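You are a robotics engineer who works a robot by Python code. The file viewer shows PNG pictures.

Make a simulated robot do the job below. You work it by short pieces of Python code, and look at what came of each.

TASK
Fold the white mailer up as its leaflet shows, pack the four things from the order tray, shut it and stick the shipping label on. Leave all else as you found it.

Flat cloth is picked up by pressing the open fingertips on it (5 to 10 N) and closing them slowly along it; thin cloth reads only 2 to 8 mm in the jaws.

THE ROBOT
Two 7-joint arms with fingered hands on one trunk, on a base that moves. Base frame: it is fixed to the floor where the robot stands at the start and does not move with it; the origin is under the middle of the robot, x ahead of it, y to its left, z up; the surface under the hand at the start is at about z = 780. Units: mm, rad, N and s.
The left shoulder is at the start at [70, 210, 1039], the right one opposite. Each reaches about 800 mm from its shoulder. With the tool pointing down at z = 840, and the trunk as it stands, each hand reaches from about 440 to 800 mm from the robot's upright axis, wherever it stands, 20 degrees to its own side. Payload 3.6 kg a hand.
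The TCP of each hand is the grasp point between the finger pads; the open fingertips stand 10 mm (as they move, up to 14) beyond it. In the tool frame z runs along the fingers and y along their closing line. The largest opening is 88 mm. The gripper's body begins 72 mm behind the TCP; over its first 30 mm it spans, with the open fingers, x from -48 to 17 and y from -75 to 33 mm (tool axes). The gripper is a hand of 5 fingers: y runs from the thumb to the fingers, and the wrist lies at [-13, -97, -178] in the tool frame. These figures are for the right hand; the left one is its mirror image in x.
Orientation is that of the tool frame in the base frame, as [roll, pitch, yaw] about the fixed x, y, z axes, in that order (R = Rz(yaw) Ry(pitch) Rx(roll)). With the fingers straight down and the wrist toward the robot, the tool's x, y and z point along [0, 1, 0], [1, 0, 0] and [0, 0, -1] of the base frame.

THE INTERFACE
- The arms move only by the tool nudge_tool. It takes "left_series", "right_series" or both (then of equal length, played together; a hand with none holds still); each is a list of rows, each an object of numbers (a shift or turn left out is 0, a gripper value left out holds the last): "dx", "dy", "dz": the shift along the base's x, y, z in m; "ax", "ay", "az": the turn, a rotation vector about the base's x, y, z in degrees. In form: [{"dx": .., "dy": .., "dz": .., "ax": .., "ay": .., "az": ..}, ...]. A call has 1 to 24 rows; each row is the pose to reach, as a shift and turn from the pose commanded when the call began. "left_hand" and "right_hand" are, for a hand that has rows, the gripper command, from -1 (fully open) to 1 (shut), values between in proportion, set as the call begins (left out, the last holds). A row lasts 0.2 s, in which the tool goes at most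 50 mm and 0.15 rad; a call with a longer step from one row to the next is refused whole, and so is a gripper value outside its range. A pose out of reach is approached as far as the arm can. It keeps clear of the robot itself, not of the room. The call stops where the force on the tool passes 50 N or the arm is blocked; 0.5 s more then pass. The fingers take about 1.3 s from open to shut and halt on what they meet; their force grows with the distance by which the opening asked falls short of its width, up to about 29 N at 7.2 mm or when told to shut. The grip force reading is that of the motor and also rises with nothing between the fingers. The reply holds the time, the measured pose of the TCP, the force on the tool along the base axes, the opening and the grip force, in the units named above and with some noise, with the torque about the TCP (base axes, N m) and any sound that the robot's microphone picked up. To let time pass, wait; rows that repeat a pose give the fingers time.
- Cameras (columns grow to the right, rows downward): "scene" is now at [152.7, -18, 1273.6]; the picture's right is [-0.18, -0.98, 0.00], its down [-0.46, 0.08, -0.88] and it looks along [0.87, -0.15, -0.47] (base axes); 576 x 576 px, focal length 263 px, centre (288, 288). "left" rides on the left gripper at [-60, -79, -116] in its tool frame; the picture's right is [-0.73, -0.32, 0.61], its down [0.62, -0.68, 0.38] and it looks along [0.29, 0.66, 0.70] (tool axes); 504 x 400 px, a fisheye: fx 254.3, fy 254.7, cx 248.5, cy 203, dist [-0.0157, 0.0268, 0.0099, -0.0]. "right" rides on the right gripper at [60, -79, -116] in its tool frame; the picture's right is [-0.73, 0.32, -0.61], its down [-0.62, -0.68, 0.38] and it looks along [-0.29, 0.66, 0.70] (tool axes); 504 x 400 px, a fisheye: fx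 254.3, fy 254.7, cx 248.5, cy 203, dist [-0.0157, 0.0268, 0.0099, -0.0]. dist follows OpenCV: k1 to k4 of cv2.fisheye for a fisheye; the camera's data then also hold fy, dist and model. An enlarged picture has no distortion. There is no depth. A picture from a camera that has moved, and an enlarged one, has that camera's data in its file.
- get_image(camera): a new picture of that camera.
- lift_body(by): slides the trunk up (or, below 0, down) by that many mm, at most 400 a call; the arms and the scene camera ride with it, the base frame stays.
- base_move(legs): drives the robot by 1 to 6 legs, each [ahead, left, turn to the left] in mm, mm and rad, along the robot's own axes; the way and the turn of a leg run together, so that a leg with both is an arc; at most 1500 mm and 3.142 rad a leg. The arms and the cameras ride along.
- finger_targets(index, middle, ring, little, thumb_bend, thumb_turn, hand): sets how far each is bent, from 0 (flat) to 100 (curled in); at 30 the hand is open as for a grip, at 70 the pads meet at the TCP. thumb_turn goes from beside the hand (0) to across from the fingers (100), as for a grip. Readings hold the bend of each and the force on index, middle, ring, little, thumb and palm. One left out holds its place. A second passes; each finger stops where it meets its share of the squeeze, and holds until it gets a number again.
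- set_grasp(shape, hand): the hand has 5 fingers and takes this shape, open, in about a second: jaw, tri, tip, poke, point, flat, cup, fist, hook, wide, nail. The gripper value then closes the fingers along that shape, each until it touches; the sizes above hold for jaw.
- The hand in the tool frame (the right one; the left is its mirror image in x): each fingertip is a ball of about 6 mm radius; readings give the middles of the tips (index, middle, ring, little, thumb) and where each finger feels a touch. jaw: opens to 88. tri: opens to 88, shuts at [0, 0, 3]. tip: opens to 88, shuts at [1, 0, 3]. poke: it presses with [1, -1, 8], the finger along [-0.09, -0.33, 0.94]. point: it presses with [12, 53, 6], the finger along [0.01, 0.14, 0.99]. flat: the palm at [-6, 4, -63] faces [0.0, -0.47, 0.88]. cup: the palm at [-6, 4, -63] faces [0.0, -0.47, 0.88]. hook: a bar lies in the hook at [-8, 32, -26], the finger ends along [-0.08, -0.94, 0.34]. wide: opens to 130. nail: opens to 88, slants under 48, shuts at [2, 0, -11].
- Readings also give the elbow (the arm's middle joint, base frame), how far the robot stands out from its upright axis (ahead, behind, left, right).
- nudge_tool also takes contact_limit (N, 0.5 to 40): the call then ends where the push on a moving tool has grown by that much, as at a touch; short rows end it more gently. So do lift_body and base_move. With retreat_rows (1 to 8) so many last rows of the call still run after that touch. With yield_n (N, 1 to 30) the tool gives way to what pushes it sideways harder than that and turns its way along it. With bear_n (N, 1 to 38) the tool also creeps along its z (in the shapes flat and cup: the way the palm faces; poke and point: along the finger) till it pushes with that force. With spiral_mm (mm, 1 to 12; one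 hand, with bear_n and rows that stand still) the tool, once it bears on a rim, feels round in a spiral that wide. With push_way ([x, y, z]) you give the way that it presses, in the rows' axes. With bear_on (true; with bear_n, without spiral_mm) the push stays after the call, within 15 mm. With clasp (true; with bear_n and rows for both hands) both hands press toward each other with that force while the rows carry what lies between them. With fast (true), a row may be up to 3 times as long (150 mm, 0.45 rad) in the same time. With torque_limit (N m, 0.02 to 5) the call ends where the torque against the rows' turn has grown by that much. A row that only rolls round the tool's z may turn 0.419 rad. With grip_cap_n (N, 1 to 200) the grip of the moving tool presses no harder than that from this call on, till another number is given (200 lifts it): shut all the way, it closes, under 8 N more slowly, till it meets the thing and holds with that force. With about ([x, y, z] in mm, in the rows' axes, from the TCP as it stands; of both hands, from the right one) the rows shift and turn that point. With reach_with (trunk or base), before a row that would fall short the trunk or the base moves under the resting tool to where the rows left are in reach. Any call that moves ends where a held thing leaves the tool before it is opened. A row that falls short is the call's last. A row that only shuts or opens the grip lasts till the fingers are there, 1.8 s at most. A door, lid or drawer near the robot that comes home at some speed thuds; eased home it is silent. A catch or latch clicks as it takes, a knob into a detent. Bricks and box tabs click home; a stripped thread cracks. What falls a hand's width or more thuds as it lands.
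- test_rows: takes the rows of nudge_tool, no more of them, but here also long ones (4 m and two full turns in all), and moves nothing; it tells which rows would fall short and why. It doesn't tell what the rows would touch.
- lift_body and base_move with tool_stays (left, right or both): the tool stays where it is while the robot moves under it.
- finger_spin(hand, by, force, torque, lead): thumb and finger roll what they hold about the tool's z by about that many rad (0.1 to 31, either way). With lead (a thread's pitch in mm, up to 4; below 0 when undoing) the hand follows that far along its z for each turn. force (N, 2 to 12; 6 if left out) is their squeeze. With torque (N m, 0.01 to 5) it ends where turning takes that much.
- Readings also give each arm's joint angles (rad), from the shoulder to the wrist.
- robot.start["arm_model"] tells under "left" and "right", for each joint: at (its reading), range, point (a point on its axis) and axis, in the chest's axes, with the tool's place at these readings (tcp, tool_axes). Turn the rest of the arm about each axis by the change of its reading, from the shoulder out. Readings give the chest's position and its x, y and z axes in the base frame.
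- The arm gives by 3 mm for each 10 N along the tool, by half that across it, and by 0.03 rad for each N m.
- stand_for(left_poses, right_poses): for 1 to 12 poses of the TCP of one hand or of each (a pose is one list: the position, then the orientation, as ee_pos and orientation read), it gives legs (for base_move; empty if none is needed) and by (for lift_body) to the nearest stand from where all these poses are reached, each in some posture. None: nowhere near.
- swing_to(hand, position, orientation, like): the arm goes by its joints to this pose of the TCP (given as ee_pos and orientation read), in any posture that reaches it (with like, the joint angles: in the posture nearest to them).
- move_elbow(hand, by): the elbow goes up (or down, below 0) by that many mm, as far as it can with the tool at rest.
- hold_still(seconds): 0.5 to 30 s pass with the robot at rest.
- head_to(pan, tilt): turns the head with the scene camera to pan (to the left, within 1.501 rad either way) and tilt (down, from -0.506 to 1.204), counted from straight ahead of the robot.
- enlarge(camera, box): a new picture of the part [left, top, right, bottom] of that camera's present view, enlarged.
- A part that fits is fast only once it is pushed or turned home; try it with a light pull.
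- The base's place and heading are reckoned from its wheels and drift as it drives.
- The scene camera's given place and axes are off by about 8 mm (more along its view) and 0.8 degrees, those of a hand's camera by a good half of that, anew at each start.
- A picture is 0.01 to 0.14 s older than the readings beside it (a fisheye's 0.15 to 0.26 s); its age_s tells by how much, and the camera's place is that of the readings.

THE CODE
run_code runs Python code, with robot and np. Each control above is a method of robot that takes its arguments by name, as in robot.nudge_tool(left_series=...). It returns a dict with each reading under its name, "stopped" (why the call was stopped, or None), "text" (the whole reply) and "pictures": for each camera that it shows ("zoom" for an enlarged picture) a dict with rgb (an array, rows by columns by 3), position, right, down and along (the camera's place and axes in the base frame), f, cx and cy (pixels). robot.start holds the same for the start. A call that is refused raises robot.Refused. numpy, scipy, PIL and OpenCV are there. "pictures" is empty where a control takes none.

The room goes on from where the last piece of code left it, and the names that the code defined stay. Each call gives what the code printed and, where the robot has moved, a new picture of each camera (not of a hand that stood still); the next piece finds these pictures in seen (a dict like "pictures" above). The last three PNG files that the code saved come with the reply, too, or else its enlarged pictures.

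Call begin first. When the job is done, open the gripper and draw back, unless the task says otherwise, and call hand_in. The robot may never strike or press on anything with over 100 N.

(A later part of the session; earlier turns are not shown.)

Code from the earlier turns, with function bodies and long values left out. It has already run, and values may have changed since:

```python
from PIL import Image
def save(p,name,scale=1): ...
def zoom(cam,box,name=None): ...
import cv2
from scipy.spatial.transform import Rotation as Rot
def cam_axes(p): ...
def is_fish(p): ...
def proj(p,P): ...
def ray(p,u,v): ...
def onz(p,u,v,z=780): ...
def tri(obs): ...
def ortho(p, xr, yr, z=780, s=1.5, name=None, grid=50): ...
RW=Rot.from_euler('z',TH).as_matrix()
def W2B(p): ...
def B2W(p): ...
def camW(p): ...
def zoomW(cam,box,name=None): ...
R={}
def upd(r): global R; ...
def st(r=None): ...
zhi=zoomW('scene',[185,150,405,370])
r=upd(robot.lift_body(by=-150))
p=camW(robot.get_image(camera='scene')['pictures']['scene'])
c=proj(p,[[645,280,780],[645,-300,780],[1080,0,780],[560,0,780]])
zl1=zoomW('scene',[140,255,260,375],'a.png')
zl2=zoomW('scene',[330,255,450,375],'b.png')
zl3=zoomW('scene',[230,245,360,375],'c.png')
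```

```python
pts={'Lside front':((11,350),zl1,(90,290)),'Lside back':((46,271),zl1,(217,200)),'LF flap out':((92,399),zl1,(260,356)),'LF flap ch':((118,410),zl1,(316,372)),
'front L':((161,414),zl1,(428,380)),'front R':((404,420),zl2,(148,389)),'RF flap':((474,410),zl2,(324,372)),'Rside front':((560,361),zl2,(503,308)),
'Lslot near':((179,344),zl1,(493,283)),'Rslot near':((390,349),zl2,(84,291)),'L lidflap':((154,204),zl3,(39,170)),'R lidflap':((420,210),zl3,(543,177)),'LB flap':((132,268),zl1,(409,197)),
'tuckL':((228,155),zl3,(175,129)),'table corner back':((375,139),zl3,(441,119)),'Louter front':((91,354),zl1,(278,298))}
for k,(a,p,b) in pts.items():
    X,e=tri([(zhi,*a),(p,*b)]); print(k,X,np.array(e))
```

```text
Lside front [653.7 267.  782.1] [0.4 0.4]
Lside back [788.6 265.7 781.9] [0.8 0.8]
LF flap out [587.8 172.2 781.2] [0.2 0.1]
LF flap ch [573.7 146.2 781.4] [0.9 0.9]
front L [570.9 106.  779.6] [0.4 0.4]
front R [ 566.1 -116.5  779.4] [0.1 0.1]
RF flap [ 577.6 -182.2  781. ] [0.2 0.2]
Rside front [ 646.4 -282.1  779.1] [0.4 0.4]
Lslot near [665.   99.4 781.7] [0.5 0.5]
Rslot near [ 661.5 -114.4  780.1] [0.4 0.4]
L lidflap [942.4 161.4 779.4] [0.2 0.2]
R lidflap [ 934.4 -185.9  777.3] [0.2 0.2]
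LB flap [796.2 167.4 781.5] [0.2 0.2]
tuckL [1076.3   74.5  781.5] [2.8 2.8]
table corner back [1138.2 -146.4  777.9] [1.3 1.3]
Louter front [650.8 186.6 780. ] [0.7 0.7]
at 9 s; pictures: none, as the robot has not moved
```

```python
R0=np.array([[0,1,0],[1,0,0],[0,0,-1.]]).T
def ori(yaw=0,tilt=0,roll=0):
    return Rot.from_euler('z',yaw,degrees=True).as_matrix()@Rot.from_euler('y',-tilt,degrees=True).as_matrix()@Rot.from_euler('x',roll,degrees=True).as_matrix()@R0
def pose(h,r=None):
    r=r or R
    return B2W(r[h+'_ee_pos']), RW.T@Rot.from_euler('xyz',r[h+'_orientation']).as_matrix()
def tips(h,r=None):
    r=r or R; p,M=pose(h,r); return p+np.array(r[h+'_fingertips'])@M.T
def row(p0,M0,p,M):
    d=W2B(np.asarray(p)-p0)/1000; a=np.degrees(W2B(Rot.from_matrix(M@M0.T).as_rotvec()))
    return dict(dx=float(d[0]),dy=float(d[1]),dz=float(d[2]),ax=float(a[0]),ay=float(a[1]),az=float(a[2]))
def interp(a,b,n):
    rv=Rot.from_matrix(b[1]@a[1].T).as_rotvec()
    return [(a[0]+(b[0]-a[0])*t,Rot.from_rotvec(rv*t).as_matrix()@a[1]) for t in np.arange(1,n+1)/n]
def nsteps(a,b,step,rstep):
    return max(1,int(np.ceil(np.linalg.norm(b[0]-a[0])/step)),int(np.ceil(np.linalg.norm(Rot.from_matrix(b[1]@a[1].T).as_rotvec())/rstep)))
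CMD={}
def sync(h=None):
    for k in (('left','right') if h is None else (h,)): CMD[k]=pose(k)
def sounds(r):
    return [l for l in r['text'].split('\n') if any(w in l.lower() for w in('sound','heard','click','thud','crack'))]
def play(paths,step=35,rstep=0.12,grip=None,hold=0,keep=False,quiet=False,**kw):
    """paths: {hand:[(pos,M),...]} (same number of waypoints); in W frame. keep: count from the last commanded pose"""
    hs=list(paths); cur={h:(CMD[h] if keep else pose(h)) for h in hs}
    seq={h:[] for h in hs}; prev=dict(cur)
    for i in range(len(paths[hs[0]])):
        tg={h:(np.asarray(paths[h][i][0],float),paths[h][i][1] if paths[h][i][1] is not None else prev[h][1]) for h in hs}
        n=max(nsteps(prev[h],tg[h],step,rstep) for h in hs)
        for h in hs: seq[h]+=interp(prev[h],tg[h],n)
        prev=tg
    for h in hs: seq[h]+=[seq[h][-1]]*hold
    N=len(seq[hs[0]]); i=0
    while i<N:
        j=min(N,i+24); a={h+'_series':[row(*cur[h],*q) for q in seq[h][i:j]] for h in hs}
        if grip and i==0:
            for h,g in grip.items(): a[h+'_hand']=g
        r=upd(robot.nudge_tool(**a,**kw))
        s=sounds(r)
        if s: print('SOUND',s)
        if r['stopped']:
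            print('STOPPED:',r['stopped'])
            for h in hs: sync(h)
            break
        for h in hs: cur[h]=seq[h][j-1]; CMD[h]=cur[h]
        i=j
    for h in hs:
        e=np.linalg.norm(pose(h)[0]-seq[h][-1][0]); ea=np.degrees(np.linalg.norm(Rot.from_matrix(pose(h)[1]@seq[h][-1][1].T).as_rotvec()))
        if (e>4 or ea>2) and not quiet and not R['stopped']: print(f'  {h} off by {e:.1f} mm {ea:.1f} deg')
    return R
def go(h,p=None,M=None,**kw):
    return play({h:[(pose(h)[0] if p is None else p,M)]},**kw)
def test(h,path,step=45,rstep=0.14):
    cur=pose(h); rows=[row(*cur,np.asarray(p,float),M) for p,M in path]
    r=robot.test_rows(**{h+'_series':rows}); return r['text']
upd(robot.lift_body(by=330)); sync()
upd(robot.head_to(pan=0,tilt=0.6))
print(test('right',[([540,-150,1100],ori(45,0)),([560,-50,1050],ori(90,0))]))
st()
```

```text
right hand would fall short: row 1, 2 (row 1: joint 6, 7 at its end (1 is at the shoulder); short by 13.0 mm and 0.07 rad; another posture of the arm reaches the last pose; with reach_with the robot looks for a place from which the rows are in reach)
right fingertips at the last pose, as now bent (base frame): [[514.0, -207.0, 1048.0], [527.0, -211.0, 1047.0], [540.0, -216.0, 1050.0], [551.0, -223.0, 1066.0], [482.0, -301.0, 1049.0]]
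t=15.2 stop=None
 left: W[ 567.8  171.1 1234. ] F[-0.1 -0.1  0.4] w=88.0 jaw ff=[0.0, 0.0, 0.1, 0.0, 0.0, 0.0] elb[ 234.7  301.3 1280.9]
 right: W[ 539.6 -232.4 1230.3] F[ 0.7 -0.8  0.1] w=87.4 jaw ff=[0.1, 0.1, 0.0, 0.0, 0.0, 0.1] elb[ 204.9 -359.8 1271.3]
at 15 s; pictures: scene, right, left
```

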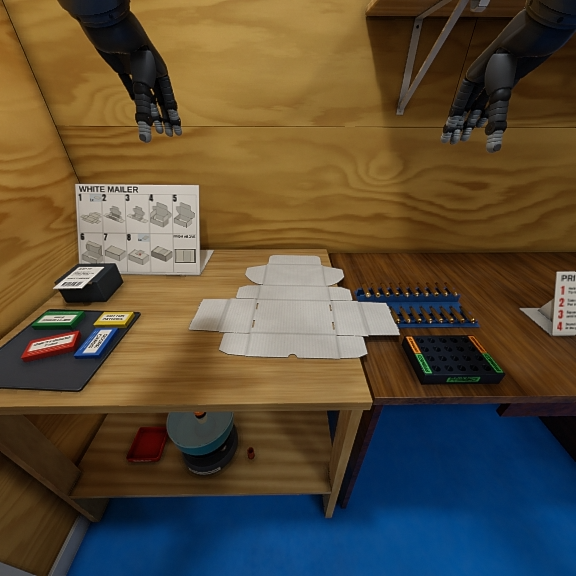

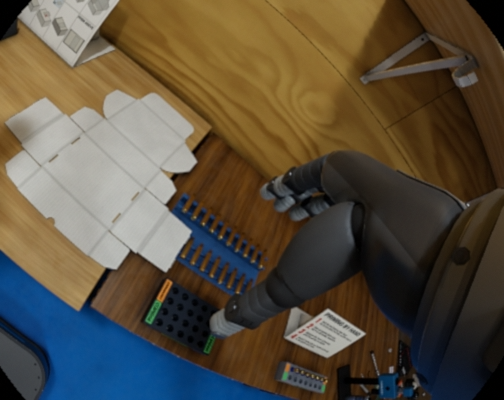

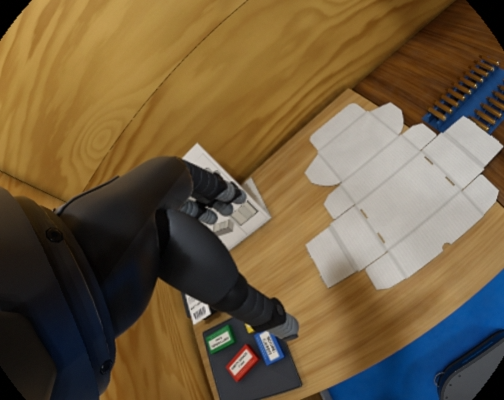

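```python
from scipy.optimize import least_squares
AM=robot.start['arm_model']
def chest(r=None):
    r=r or R
    return B2W(r['chest position']), RW.T@np.array(r['chest axes']).T
def fk_chest(h,q):
    m=AM[h]; Rm=np.eye(3); t=np.zeros(3); pts=[]
    for i in range(7):
        p=np.array(m['point'][i]); a=np.array(m['axis'][i]); a=a/np.linalg.norm(a)
        pts.append(Rm@p+t)
        Ri=Rot.from_rotvec(a*(q[i]-m['at'][i])).as_matrix()
        t=Rm@(p-Ri@p)+t; Rm=Rm@Ri
    return Rm@np.array(m['tcp'])+t, Rm@np.array(m['tool_axes']).T, np.array(pts)
def fk(h,q,ch=None):
    c,C=ch or chest(); p,M,pts=fk_chest(h,q); return c+C@p, C@M, c+pts@C.T
def ik(h,p,M,q0=None,ch=None,w=0.02):
    q0=np.array(R[h+'_joint angles'] if q0 is None else q0); rg=np.array(AM[h]['range'])
    def f(q):
        a,B,_=fk(h,q,ch); return np.r_[(a-p)/100,Rot.from_matrix(B@M.T).as_rotvec()*2,w*(q-q0)]
    s=least_squares(f,np.clip(q0,rg[:,0]+1e-3,rg[:,1]-1e-3),bounds=(rg[:,0],rg[:,1]))
    a,B,pts=fk(h,s.x,ch)
    return s.x,np.linalg.norm(a-p),np.degrees(np.linalg.norm(Rot.from_matrix(B@M.T).as_rotvec())),pts
for h in('left','right'):
    a,B,pts=fk(h,R[h+'_joint angles']); print(h,a,pose(h)[0],R[h+'_joint angles']); print(pts)
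play({'left':[([560,200,1000],ori())],'right':[([560,-200,1000],ori())]}); st()
print(R['left_joint angles'],R['right_joint angles'],R['chest position'])
```

```text
left [ 563.6  171.9 1236.9] [ 567.8  171.1 1234. ] [2.587, 0.379, -2.131, 1.042, 2.082, -1.41, 0.524]
[[  68.8  143.8 1039.9]
 [  68.1  211.7 1039.9]
 [ 112.8  246.2 1112.6]
 [ 235.2  303.9 1281.8]
 [ 311.3  279.7 1337.9]
 [ 466.5  183.6 1414.7]
 [ 499.6  183.9 1370.7]]
right [ 536.5 -232.2 1231.4] [ 539.6 -232.4 1230.3] [2.686, 0.593, -2.176, 1.23, -1.093, 1.412, -2.662]
[[  71.7 -141.  1039.9]
 [  72.4 -208.9 1039.9]
 [ 106.5 -259.9 1108.4]
 [ 206.5 -359.1 1273.1]
 [ 283.4 -337.8 1329.4]
 [ 439.6 -246.  1409. ]
 [ 472.7 -245.6 1365.2]]
t=17.9 stop=None
 left: W[ 558.7  200.5 1000.5] F[-1.1 -0.8  1. ] w=88.0 jaw ff=[0.0, 0.0, 0.0, 0.0, 0.1, 0.1] elb[ 240.1  407.6 1198.9]
 right: W[ 557.5 -201.8 1001.2] F[-0.1 -0.8 -0.1] w=87.7 jaw ff=[0.0, 0.0, 0.1, 0.0, 0.0, 0.0] elb[ 243.2 -412.2 1200. ]
[2.382, 0.766, -2.196, 1.812, 1.571, -1.047, 1.0] [2.398, 0.803, -2.206, 1.834, -1.58, 1.059, -2.142] [3.4, -0.5, 1039.8]
at 18 s; pictures: scene, right, left
```

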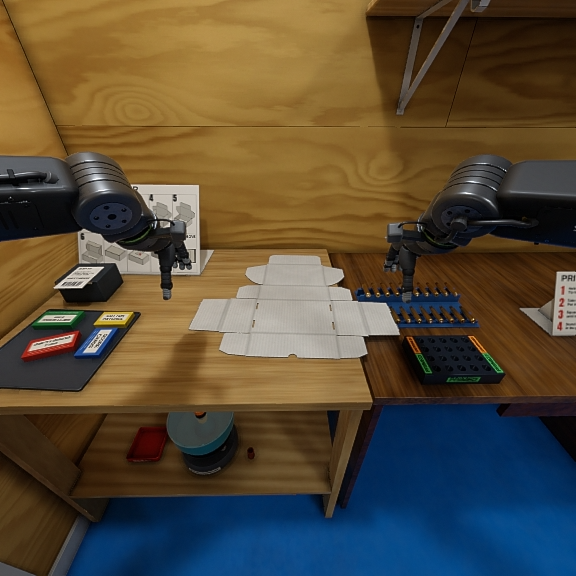

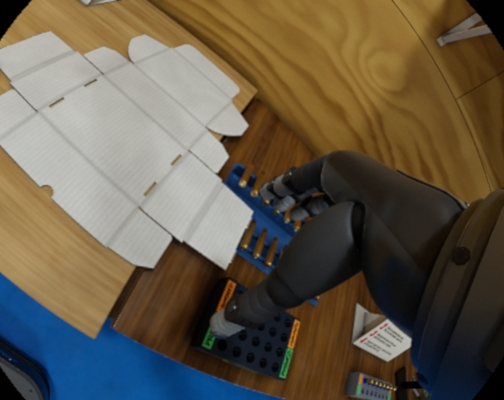

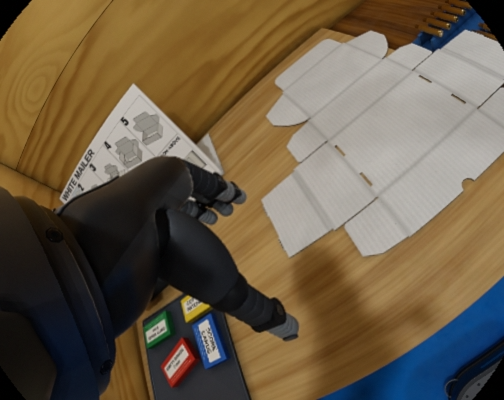

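```python
def eul(M): return [float(x) for x in Rot.from_matrix(RW@M).as_euler('xyz')]
def swing(h,p,M,like=None):
    a=dict(hand=h,position=[float(x) for x in W2B(p)],orientation=eul(M))
    if like is not None: a['like']=[float(x) for x in like]
    upd(robot.swing_to(**a)); sync(h); return R
try:
    swing('right',[560,-200,1000],ori(),like=[2.398,.803,-2.206,1.834,1.56,-1.059,1.0])
except robot.Refused as e: print('refused',e)
st(); print(R['right_joint angles'])
```

```text
t=21.3 stop=None
 left: W[ 559.   200.1 1000.7] F[-0.1 -1.   0.4] w=88.0 jaw ff=[0.2, 0.1, 0.0, 0.0, 0.0, 0.0] elb[ 242.6  406.8 1200.7]
 right: W[ 561.  -200.5 1001. ] F[0.3 0.  0.8] w=87.8 jaw ff=[0.1, 0.0, 0.1, 0.0, 0.1, 0.1] elb[ 249.9 -414.9 1183. ]
[2.321, 0.826, -2.105, 1.82, 1.522, -1.115, 0.997]
at 21 s; pictures: scene, right
```

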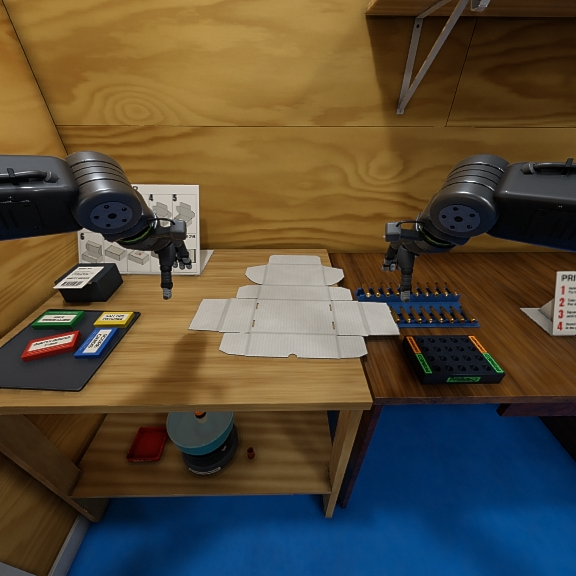

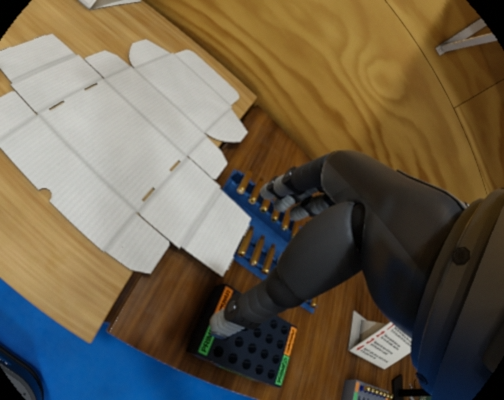

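```python
go('right',[520,-20,1060],ori(85,0)); st(); print(R['right_joint angles'])
upd(robot.head_to(pan=-0.1,tilt=0.4))
def planeview(p,o,ex,ey,xr,yr,s=2.0,grid=20,lab=True):
    xs=np.arange(xr[0],xr[1],1/s); ys=np.arange(yr[0],yr[1],1/s)
    Y,X=np.meshgrid(ys,xs,indexing='ij'); P=o+X[...,None]*ex+Y[...,None]*ey
    uv=proj(p,P).astype(np.float32); im=np.ascontiguousarray(cv2.remap(p['rgb'],uv[...,0],uv[...,1],cv2.INTER_CUBIC))
    im=np.clip(255*(im/255.)**0.7,0,255).astype(np.uint8)
    if grid:
        ov=im.copy()
        for x in range(int(np.ceil(xr[0]/grid)*grid),int(xr[1])+1,grid):
            c=int(round((x-xr[0])*s)); cv2.line(ov,(c,0),(c,im.shape[0]),(0,255,255),1)
        for y in range(int(np.ceil(yr[0]/grid)*grid),int(yr[1])+1,grid):
            c=int(round((y-yr[0])*s)); cv2.line(ov,(0,c),(im.shape[1],c),(0,255,255),1)
        im=cv2.addWeighted(im,0.75,ov,0.25,0)
        for x in range(int(np.ceil(xr[0]/grid)*grid),int(xr[1])+1,grid*2): cv2.putText(im,str(x),(int((x-xr[0])*s)+1,10),0,0.35,(255,255,0),1)
        for y in range(int(np.ceil(yr[0]/grid)*grid),int(yr[1])+1,grid*2): cv2.putText(im,str(y),(1,int((y-yr[0])*s)-1),0,0.35,(255,255,0),1)
    return im
def scene_now(): return camW(robot.get_image(camera='scene')['pictures']['scene'])
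def zoom_at(P,half,cam='scene',name=None,base=None):
    p=base or camW(robot.get_image(camera=cam)['pictures'][cam]); c=proj(p,P); H,Wd=p['rgb'].shape[:2]
    d=np.linalg.norm(np.asarray(P)-p['position']); hp=int(min(max(20,half*p['f']/d),min(H,Wd)//2))
    cx=int(np.clip(c[0],hp,Wd-hp)); cy=int(np.clip(c[1],hp,H-hp))
    return zoomW(cam,[cx-hp,cy-hp,cx+hp,cy+hp],name)
def handview(h):
    p,M=pose(h); z=zoom_at(p+M@[0,-20,-70],170)
    im=planeview(z,p,M[:,1],M[:,2],(-140,110),(-200,30),s=1.8)
    for t in R[h+'_fingertips']: cv2.circle(im,(int((t[1]+140)*1.8),int((t[2]+200)*1.8)),3,(255,0,0),-1)
    return im
ims=[]
for s in('jaw','point','poke','flat','nail','hook'):
    upd(robot.set_grasp(shape=s,hand='right')); print(s,R['right_bend'],R['right_fingertips']); ims.append(handview('right'))
Image.fromarray(np.vstack([np.hstack(ims[:3]),np.hstack(ims[3:])])).save('a.png')
```

```text
t=24.5 stop=None
 left: W[ 558.8  200.5 1000.8] F[-0.8 -0.4 -0.3] w=88.0 jaw ff=[0.0, 0.0, 0.0, 0.0, 0.1, 0.0] elb[ 242.6  406.8 1200.7]
 right: W[ 519.6  -18.7 1057.5] F[-1.   0.4  0.1] w=87.8 jaw ff=[0.1, 0.0, 0.1, 0.0, 0.0, 0.1] elb[ 328.8 -324.7 1154.7]
[2.002, 0.492, -1.595, 1.377, 2.255, -1.26, -0.565]
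jaw [30.0, 30.0, 30.0, 30.0, 30.0, 97.0] [[4.9, 48.8, 2.1], [-9.3, 49.9, 3.0], [-22.8, 50.0, 0.5], [-36.4, 48.1, -16.0], [0.2, -49.4, 1.6]]
point [27.0, 96.0, 97.0, 95.0, 97.0, 56.0] [[11.5, 52.1, 0.9], [-8.3, -6.5, -42.9], [-20.8, -8.1, -49.2], [-31.8, -7.7, -51.1], [16.1, 28.7, -22.9]]
poke [71.0, 91.0, 92.0, 92.0, 100.0, 87.0] [[2.1, -0.3, 1.7], [-7.9, -2.3, -37.3], [-21.6, -5.8, -42.6], [-31.6, -7.6, -47.9], [12.0, 2.6, -31.7]]
flat [2.0, 5.0, 6.0, 17.0, 34.0, 7.0] [[8.8, 77.7, -16.5], [-8.7, 84.1, -10.3], [-28.2, 76.7, -15.5], [-47.8, 55.2, -22.2], [37.1, 46.4, -40.6]]
nail [30.0, 90.0, 92.0, 92.0, 18.0, 89.0] [[1.1, 49.5, 2.0], [-6.4, -2.8, -34.5], [-21.0, -5.6, -42.3], [-31.1, -5.5, -46.6], [9.1, -41.5, 4.3]]
hook [58.0, 52.0, 54.0, 61.0, 75.0, 17.0] [[6.8, 28.0, -13.0], [-8.6, 31.3, -8.0], [-24.1, 29.2, -12.4], [-40.5, 22.4, -23.0], [40.7, 41.3, -35.3]]
at 33 s; pictures: scene, right, a.png
```

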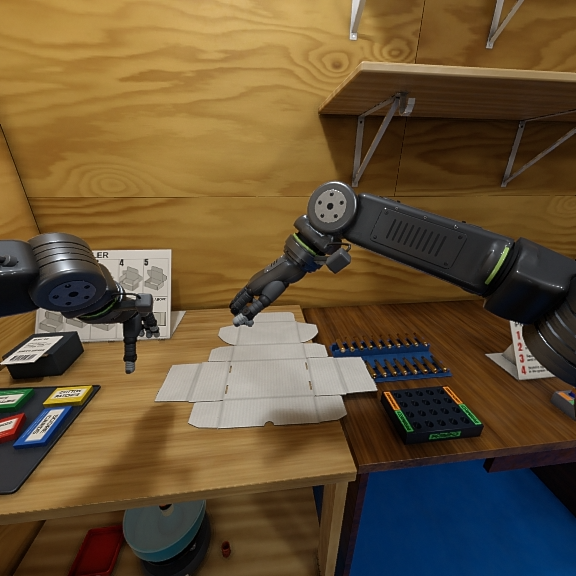

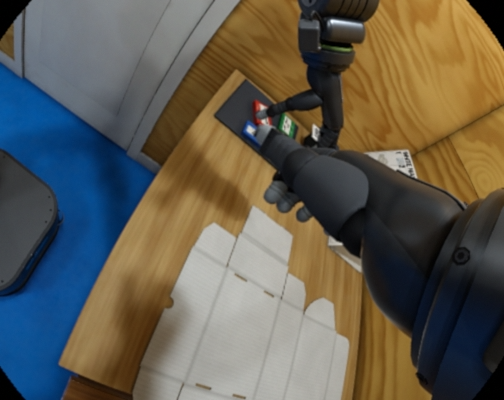

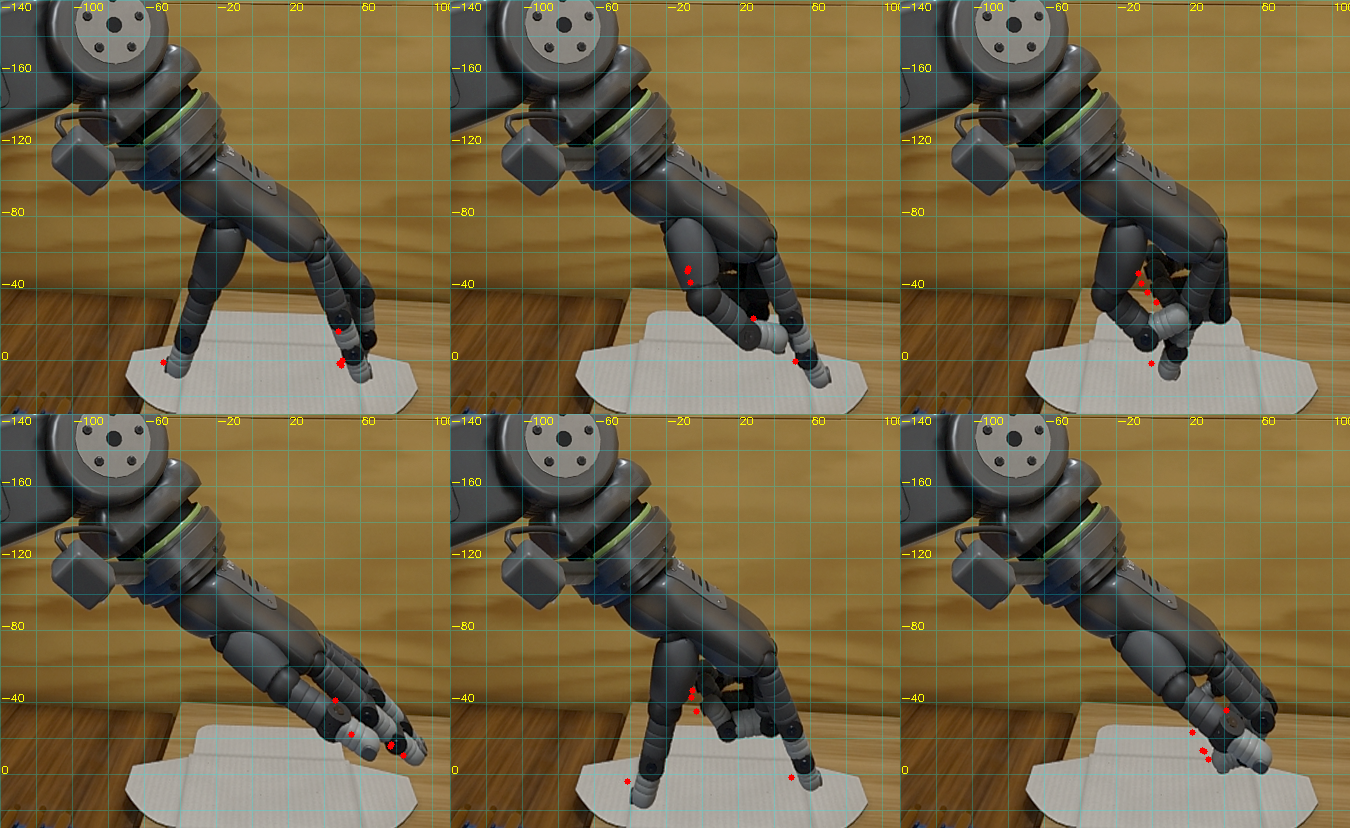

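```python
upd(robot.set_grasp(shape='point',hand='right')); upd(robot.set_grasp(shape='point',hand='left'))
upd(robot.head_to(pan=0,tilt=0.7))
def tipto(h,P,M,f=0):
    return (np.asarray(P,float)-M@np.array(R[h+'_fingertips'][f]),M)
CAL=[]
def calobs(h):
    upd(robot.hold_still(seconds=0.5))
    t=tips(h)[0]; z=zoom_at(t,30); CAL.append((h,t,z,pose(h)))
sets=[(([560,80,1000],-60),([560,-60,1000],60)),
      (([520,120,840],-60),([520,-80,840],60)),
      (([720,90,840],-45),([720,-70,840],45)),
      (([620,260,880],-45),([620,-230,880],45))]
for (pl,yl),(pr,yr) in sets:
    play({'left':[tipto('left',pl,ori(yl,0))],'right':[tipto('right',pr,ori(yr,0))]})
    calobs('left'); calobs('right')
def crop(z,P,half=20,n=300):
    d=np.linalg.norm(P-z['position']); rr=ray(z,*proj(z,P)); ex=z['right']-rr*(z['right']@rr); ex/=np.linalg.norm(ex); ey=np.cross(rr,ex)
    im=planeview(z,P,ex,ey,(-half,half),(-half,half),s=n/(2*half),grid=5); return im,ex,ey
ims=[crop(z,t)[0] for h,t,z,_ in CAL]
Image.fromarray(np.vstack([np.hstack(ims[:4]),np.hstack(ims[4:])])).save('a.png'); st()
```

```text
right off by 4.8 mm 0.3 deg
t=49.1 stop=None
 left: W[593.2 303.5 880.1] F[-0.3  1.5 -0.9] w=80.6 point ff=[0.0, 0.1, 0.1, 0.0, 0.0, 0.0] elb[ 249.7  457.9 1073.8]
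 right: W[ 592.  -273.4  878.2] F[-0.6  0.2  0. ] w=0.0 point ff=[0.0, 0.0, 0.1, 0.1, 0.1, 0.0] elb[ 255.9 -457.  1072.2]
at 49 s; pictures: scene, right, left, a.png
```

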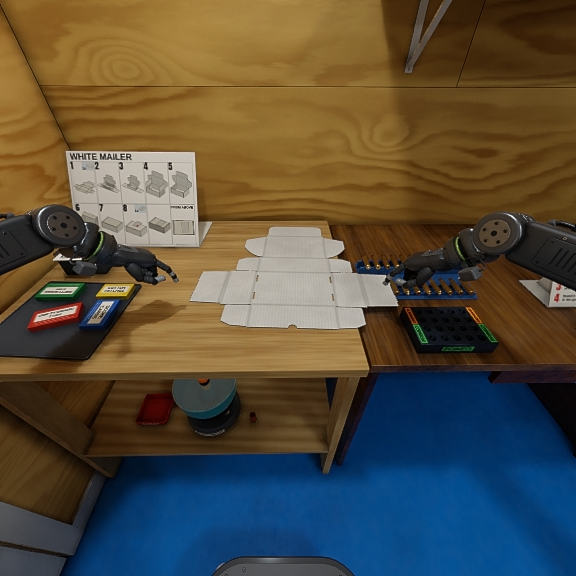

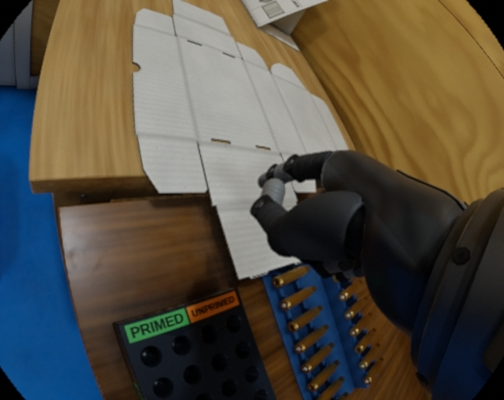

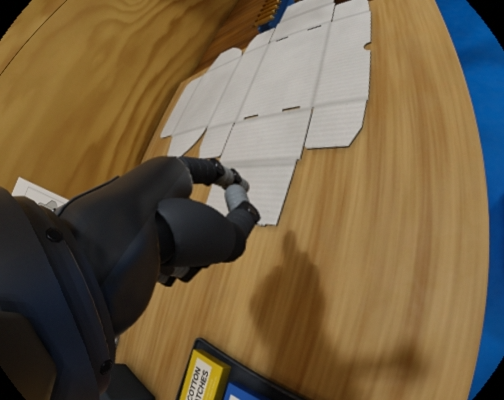

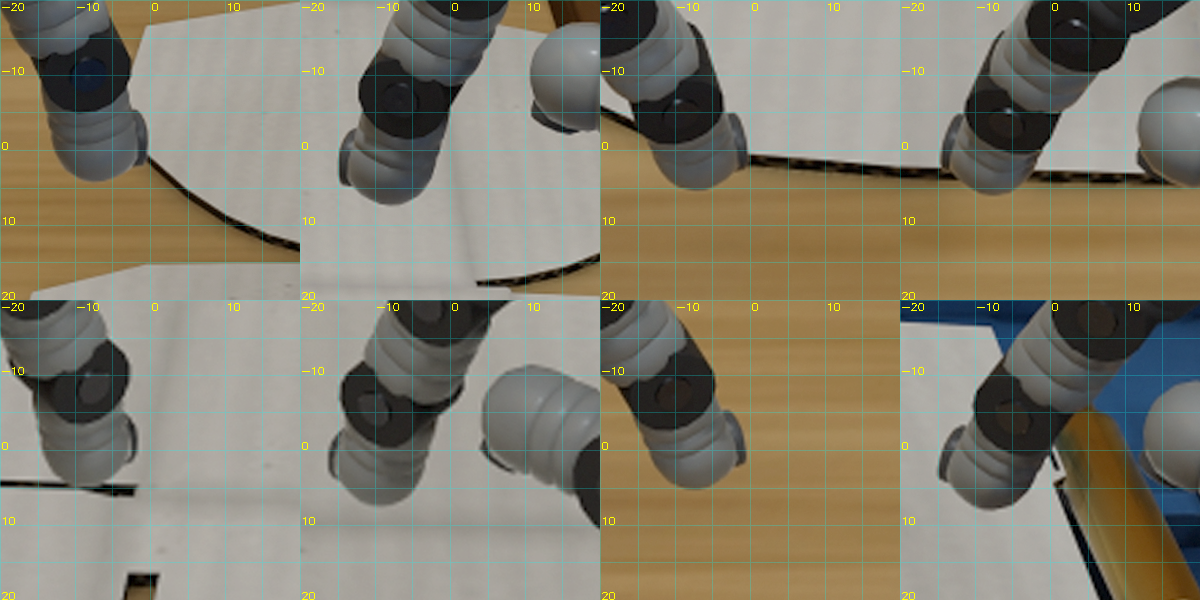

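```python
off=[(-7.3,-1.8),(-8.0,1.3),(-7.2,-0.7),(-7.5,-0.1),(-8.8,-1.0),(-9.3,1.3),(-7.5,-1.0),(-7.8,1.8)]
OBS=[]
for (h,t,z,_),o in zip(CAL,off):
    _,ex,ey=crop(z,t); OBS.append((z,t,proj(z,t+ex*o[0]+ey*o[1])))
def corr(p,x):
    A=cam_axes(p); q=dict(p); q['position']=np.asarray(p['position'])+x[:3]@A
    A2=Rot.from_rotvec(x[3:]).as_matrix().T@A
    q['right'],q['down'],q['along']=A2; return q
def f(x):
    res=[]
    for z,t,uv in OBS:
        d=np.linalg.norm(t-z['position']); res+=list((proj(corr(z,x),t)-uv)*d/z['f']/0.7)
    return np.r_[res,x[:3]/6,x[3:]/0.01]
s=least_squares(f,np.zeros(6)); print(s.x[:3],np.degrees(s.x[3:])*10,s.fun[:16]*0.7)
CX={'scene':s.x,'left':np.zeros(6),'right':np.zeros(6)}
def pic(cam): return corr(camW(robot.get_image(camera=cam)['pictures'][cam]),CX[cam])
def zoomC(cam,box,name=None): return corr(zoomW(cam,box,name),CX[cam])
def zat(P,half,cam='scene',name=None):
    p=pic(cam); c=proj(p,P); H,Wd=p['rgb'].shape[:2]
    d=np.linalg.norm(np.asarray(P)-p['position']); hp=int(min(max(20,half*p['f']/d),min(H,Wd)//2))
    cx=int(np.clip(c[0],hp,Wd-hp)); cy=int(np.clip(c[1],hp,H-hp))
    return zoomC(cam,[cx-hp,cy-hp,cx+hp,cy+hp],name)
play({'left':[tipto('left',[520,230,805],ori(-45,0))]})
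p,M=pose('left')
play({'left':[(p+[0,0,-35],M)]},step=2,contact_limit=2); st(); print(tips('left')[0])
upd(robot.hold_still(seconds=0.5)); st(); print(tips('left')[0]); print(R['text'][:900])
```

```text
[ 4.7  1.2 -0.8] [ 1.2  3.3 -2.9] [ 0.5  1.3  0.9 -1.  -0.9  0.  -0.8  0.3  0.5  0.9  0.8 -0.6 -0.2 -0.3 -0.6 -0.6]
STOPPED: stopped in row 13 (left hand): the force on the tool changed by as much as was asked; the commanded pose now lies on the row's line, as far along as the tool got
t=53.5 stop=stopped in row 13 (left hand): the force on the tool changed by as much as was asked; the commanded pose now lies on the row's line, as far along as the tool got
 left: W[490.6 276.3 783.7] F[-0.2  0.7  1.1] w=0.3 point ff=[1.6, 0.0, 0.1, 0.0, 0.1, 0.0] elb[ 186.9  495.  1047.2]
 right: W[ 592.  -273.4  878. ] F[-0.1  0.1  0.3] w=0.0 point ff=[0.0, 0.1, 0.0, 0.0, 0.1, 0.1] elb[ 256.3 -457.7 1073.8]
[519.6 229.9 784.8]
t=54.0 stop=None
 left: W[490.6 276.4 783.7] F[-0.2  0.3  1.7] w=0.3 point ff=[1.6, 0.0, 0.1, 0.1, 0.0, 0.0] elb[ 186.9  495.  1047.2]
 right: W[ 591.9 -273.5  878.2] F[ 0.3  0.4 -0.8] w=0.0 point ff=[0.0, 0.0, 0.0, 0.0, 0.1, 0.0] elb[ 256.3 -457.7 1073.8]
[519.6 230.  784.7]
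clock: 54.0
left_ee_pos: [558.1, 74.7, 783.7]
left_orientation: [3.138, 0.0, 0.407]
left_wrist_force: [-0.1, 0.4, 1.7]
left_mean force: [0.0, 0.56, 1.53]
left_ft_torque: [-0.08, -0.03, -0.01]
left_grip_width: 0.3
left_grasp_force: 0.0
left_shape: point
left_bend: [29.0, 100.0, 100.0, 100.0, 99.0, 87.0]
left_finger forces: [1.6, 0.0, 0.1, 0.1, 0.0, 0.0]
left_fingertips: [[-12.4, 53.3, -0.8], [8.1, -5.5, -47.8], [20.8, -7.6, -52.4], [31.0, -9.3, -57.0], [-15.1, 25.9, -22.5]]
left_touch: [[-11.6, 53.2, 5.1], -, -, -, -]
left_joint angles: [1.644, 1.255, -1.934, 1.89, 1.655, -0.646, -0.248]
left_elbow: [357.2, 390.3, 1047.2]
right_ee_pos: [448.2, -473.5, 878.2]
right_orientation: [3.139, -0.001, 1.972]
right_wrist_force: [0.4, 0.3, -0.8]
right_mean force: [-0.25, 0.02, -0.33]
right_ft_torque: [-0.02, 0.04, -0.04]
right_grip_width: 0.0
right_grasp_force: 0.1
right_shape: point
right_bend: [28
at 54 s; pictures: scene, left
```

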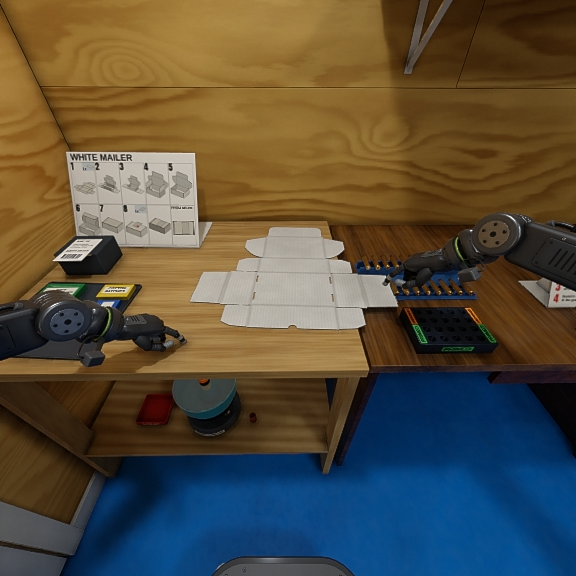

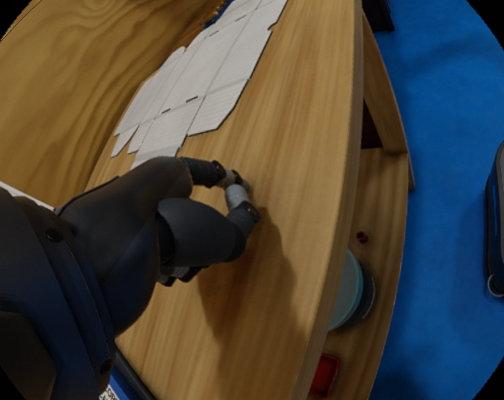

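```python
ZT=778.8
play({'left':[tipto('left',[560,330,900],ori(-45,0))],'right':[tipto('right',[560,-330,950],ori(45,0))]})
c=lambda p:corr(p,CX['scene'])
for k,(a,p,b) in pts.items() if isinstance(pts,dict) else []: pass
P_={'Lside front':((11,350),zl1,(90,290)),'Lside back':((46,271),zl1,(217,200)),'LF flap out':((92,399),zl1,(260,356)),'LF flap ch':((118,410),zl1,(316,372)),
'front L':((161,414),zl1,(428,380)),'front R':((404,420),zl2,(148,389)),'RF flap':((474,410),zl2,(324,372)),'Rside front':((560,361),zl2,(503,308)),
'Lslot near':((179,344),zl1,(493,283)),'Rslot near':((390,349),zl2,(84,291)),'L lidflap':((154,204),zl3,(39,170)),'R lidflap':((420,210),zl3,(543,177)),'LB flap':((132,268),zl1,(409,197)),
'table corner back':((375,139),zl3,(441,119)),'Louter front':((91,354),zl1,(278,298))}
for k,(a,p,b) in P_.items():
    X,e=tri([(c(zhi),*a),(c(p),*b)]); print(k,X,np.array(e))
z=zat([780,0,780],330)
ortho(z,(420,1110),(-330,300),782,1.6,'a.png')
z=zat([600,0,780],200,name='b.png')
```

```text
Lside front [653.6 258.5 780.8] [0.5 0.5]
Lside back [788.9 257.1 780.6] [0.7 0.7]
LF flap out [587.8 164.1 780.2] [0.4 0.4]
LF flap ch [573.7 138.2 780.5] [1.3 1.3]
front L [571.1  98.  778.8] [0.8 0.8]
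front R [ 567.6 -125.3  778.8] [0.3 0.3]
RF flap [ 579.4 -191.5  780.7] [0.1 0.1]
Rside front [ 648.5 -292.3  779.6] [0.5 0.5]
Lslot near [665.5  91.2 781. ] [0.7 0.7]
Rslot near [ 663.2 -123.3  780. ] [0.6 0.6]
L lidflap [943.4 152.6 778.9] [0.4 0.4]
R lidflap [ 936.9 -195.8  778.2] [0.5 0.5]
LB flap [796.9 159.  780.7] [0.2 0.2]
table corner back [1141.2 -156.5  779.2] [0.7 0.7]
Louter front [650.9 178.3 779. ] [0.9 0.9]
at 56 s; pictures: scene, right, left, a.png, b.png
```

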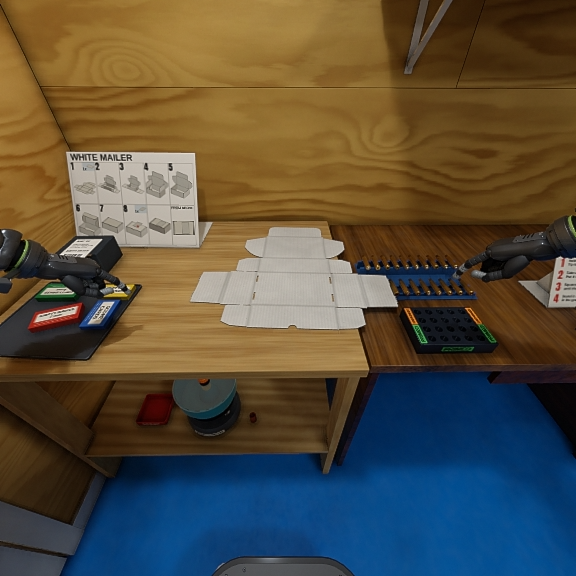

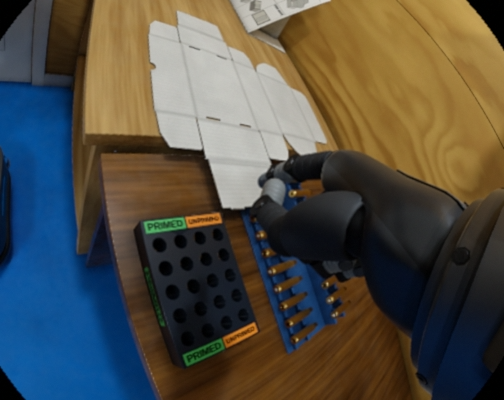

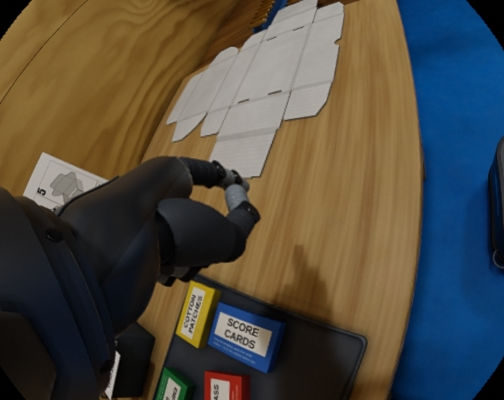

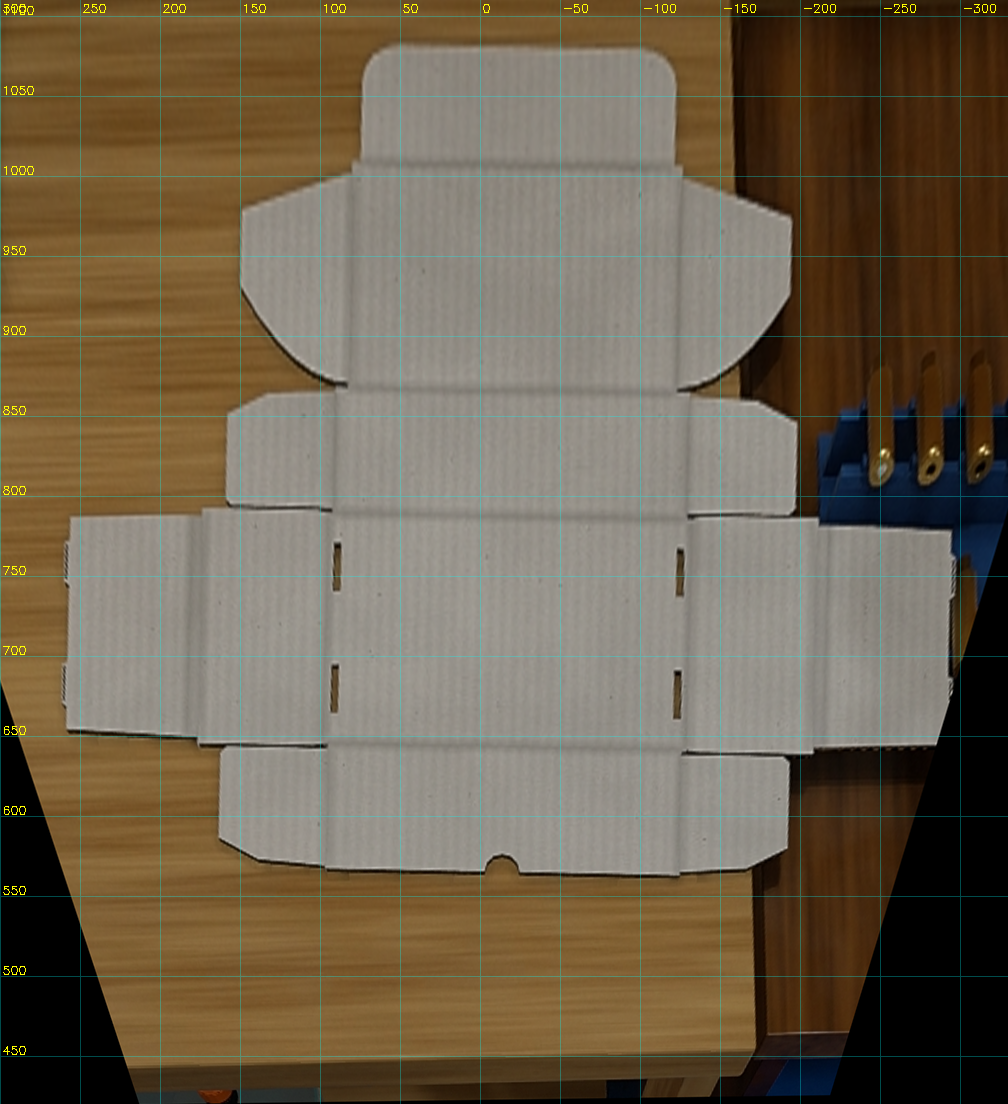

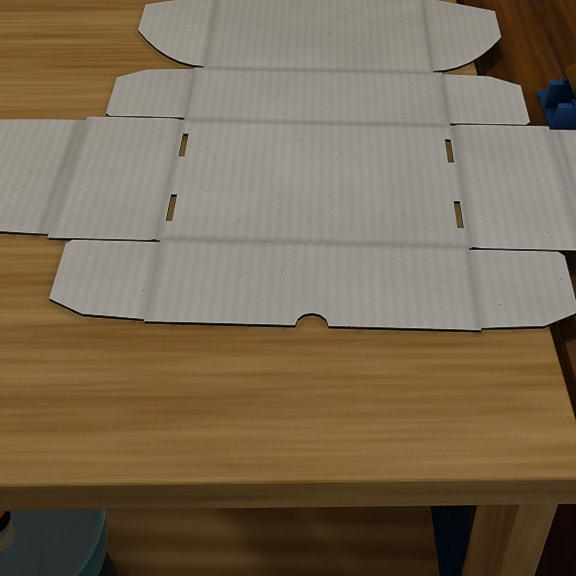

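```python
zs=zoomC('scene',[340,235,510,405],'a.png')
zr=zoomC('right',[120,130,390,400],'b.png')
print(tri([(c(zhi),456,246),(c(zl2),193,173)]))
```

```text
(array([ 846.2, -223.5,  783.5]), [0.7329764136332353, 0.7321543392156364])
at 56 s; pictures: a.png, b.png
```

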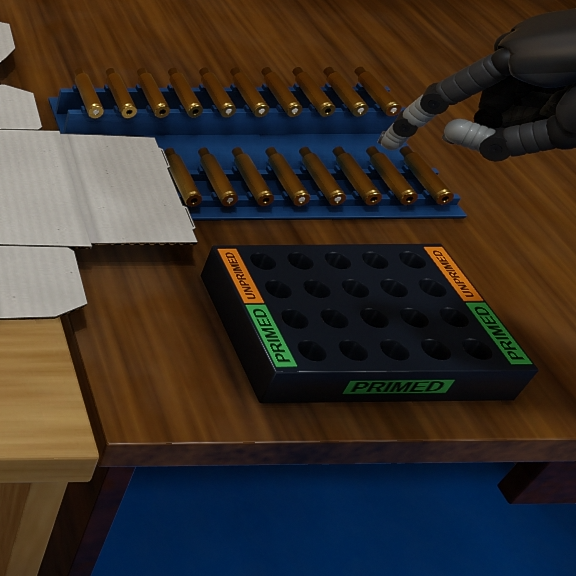

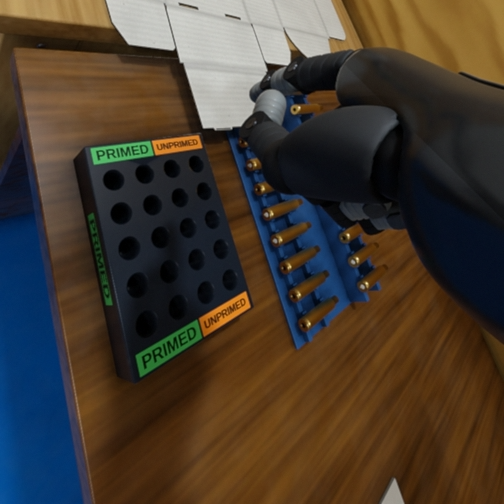

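```python
for k,a,b in [('block BL',(213,246),(201,134)),('block FL',(273,373),(84,147)),('block FR',(537,369),(135,382)),('rack FR',(466,215),(298,348)),('nb corner',(104,444),(15,48)),('side tip front',(197,241),(202,129)),('case1 head',(96,112),(296,109)),('case2 head',(227,199),(253,164)),('RF flap',(87,305),(177,49))]:
    X,e=tri([(zs,*a),(zr,*b)]); print(k,X,np.array(e))
print(tri([(zs,213,246),(c(zl2),535,303)]), tri([(zs,96,112),(c(zl2),262,183)]), tri([(zs,193,200),(c(zl2),476,277)]))
REF={'right':zs,'left':zoomC('scene',[0,130,230,360],'a.png')}
```

```text
block BL [ 639.4 -299.   788.1] [3.8 3.8]
block FL [ 521.7 -300.9  784.4] [3.5 3.5]
block FR [ 528.2 -479.7  783. ] [3.7 3.7]
rack FR [ 703.7 -537.1  765.3] [3.9 3.9]
nb corner [ 488.3 -188.   750.3] [3.4 3.4]
side tip front [ 647.9 -291.1  783.2] [2.5 2.5]
case1 head [ 848.1 -262.4  764.1] [4.4 4.4]
case2 head [ 711.2 -338.   774.9] [4.9 4.9]
RF flap [ 619.6 -198.2  775.9] [26.8 26.8]
(array([ 636.8, -299.2,  786. ]), [0.6162410446211292, 0.6166677513655283]) (array([ 806.2, -247.5,  788.9]), [0.34377834072331737, 0.3440766961842827]) (array([ 703.3, -309.4,  773.6]), [1.0126489566740124, 1.0129414371812624])
at 56 s; pictures: a.png
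```

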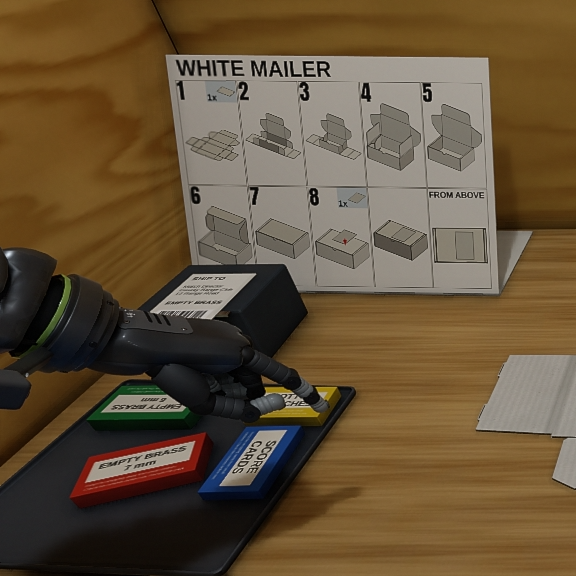

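```python
ML,MR=ori(-50,0),ori(50,0)
play({'left':[tipto('left',[665,50,830],ML),tipto('left',[665,50,793],ML)],'right':[tipto('right',[663,-85,830],MR),tipto('right',[663,-85,793],MR)]})
def touch(h,d,lim=2,step=1.5):
    p,M=pose(h); play({h:[(p+np.asarray(d,float),M)]},step=step,contact_limit=lim,quiet=True); return bool(R['stopped'])
import io,contextlib
def quiet(fn,*a,**k):
    b=io.StringIO()
    with contextlib.redirect_stdout(b): r=fn(*a,**k)
    for l in b.getvalue().split('\n'):
        if l and 'changed by as much as was asked' not in l: print(l)
    return r
for h in('left','right'):
    print(quiet(touch,h,[0,0,-12],2.5),tips(h)[0],R[h+'_finger forces'])
def rel(**kw):
    o={k:kw.pop(k) for k in list(kw) if k not in('left','right')}
    return play({h:[(CMD[h][0]+np.asarray(d,float),CMD[h][1])] for h,d in kw.items()},keep=True,**o)
rel(left=[0,0,-1.5],right=[0,0,-1.5],hold=2); st(); print(tips('left')[0],tips('right')[0])
```

```text
True [667.5  50.1 788.3] [1.0, 0.1, 0.0, 0.0, 0.1, 0.1]
True [663.8 -82.8 789.1] [0.8, 0.1, 0.0, 0.0, 0.0, 0.0]
t=63.3 stop=None
 left: W[642.5  98.8 787.2] F[1.5 0.7 2.5] w=80.5 point ff=[2.2, 0.0, 0.0, 0.0, 0.0, 0.0] elb[ 349.5  336.8 1040.7]
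 right: W[ 638.8 -131.4  787.7] F[ 0.3 -0.3  4.3] w=0.0 point ff=[3.7, 0.0, 0.0, 0.0, 0.1, 0.0] elb[ 339.1 -361.6 1035.8]
[666.9  51.  786.9] [661.8 -83.9 787.3]
at 63 s; pictures: scene, right, left
```

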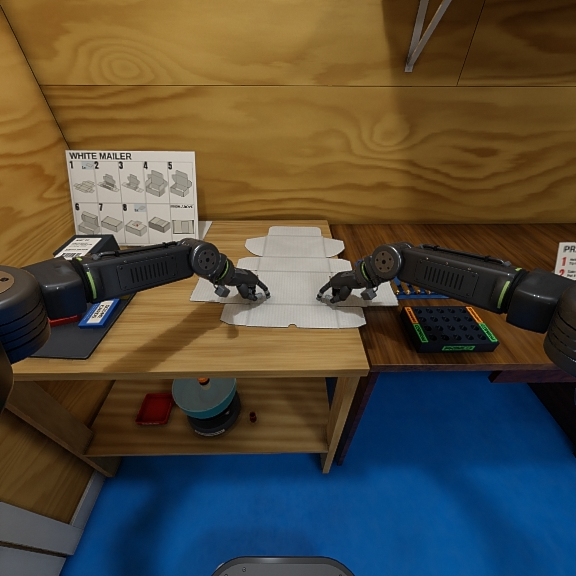

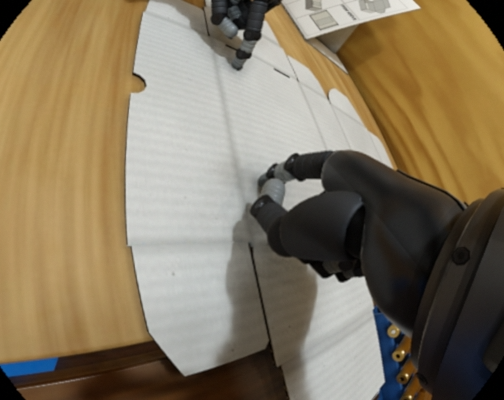

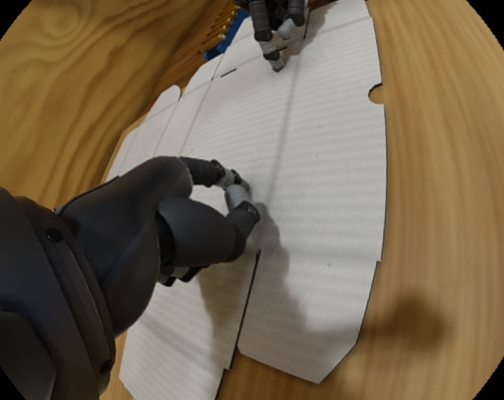

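```python
rel(left=[0,0,-0.7],right=[0,0,0]); 
rel(left=[0,13,0],right=[0,13,0],step=5); st()
rel(left=[-30,0,0],right=[-30,0,0],step=8); st()
z=zat([700,0,780],330); ortho(z,(400,1110),(-350,300),782,1.3,'a.png')
```

```text
t=64.7 stop=None
 left: W[643.8 111.2 786.6] F[-0.6 -0.9  3.4] w=0.0 point ff=[2.2, 0.1, 0.0, 0.0, 0.0, 0.0] elb[ 343.3  343.  1036.1]
 right: W[ 637.9 -118.6  785.8] F[ 0.4 -0.6  2.7] w=0.0 point ff=[2.9, 0.0, 0.0, 0.0, 0.0, 0.0] elb[ 343.2 -355.4 1034.4]
t=66.2 stop=None
 left: W[613.6 111.9 787.6] F[1.3 2.2 4.1] w=80.5 point ff=[4.5, 0.1, 0.0, 0.0, 0.0, 0.0] elb[ 334.1  365.4 1048. ]
 right: W[ 608.5 -118.6  786.7] F[ 1.4 -1.   1.9] w=80.7 point ff=[2.6, 0.0, 0.0, 0.0, 0.0, 0.1] elb[ 331.6 -373.9 1043.3]
at 66 s; pictures: scene, right, left, a.png
```

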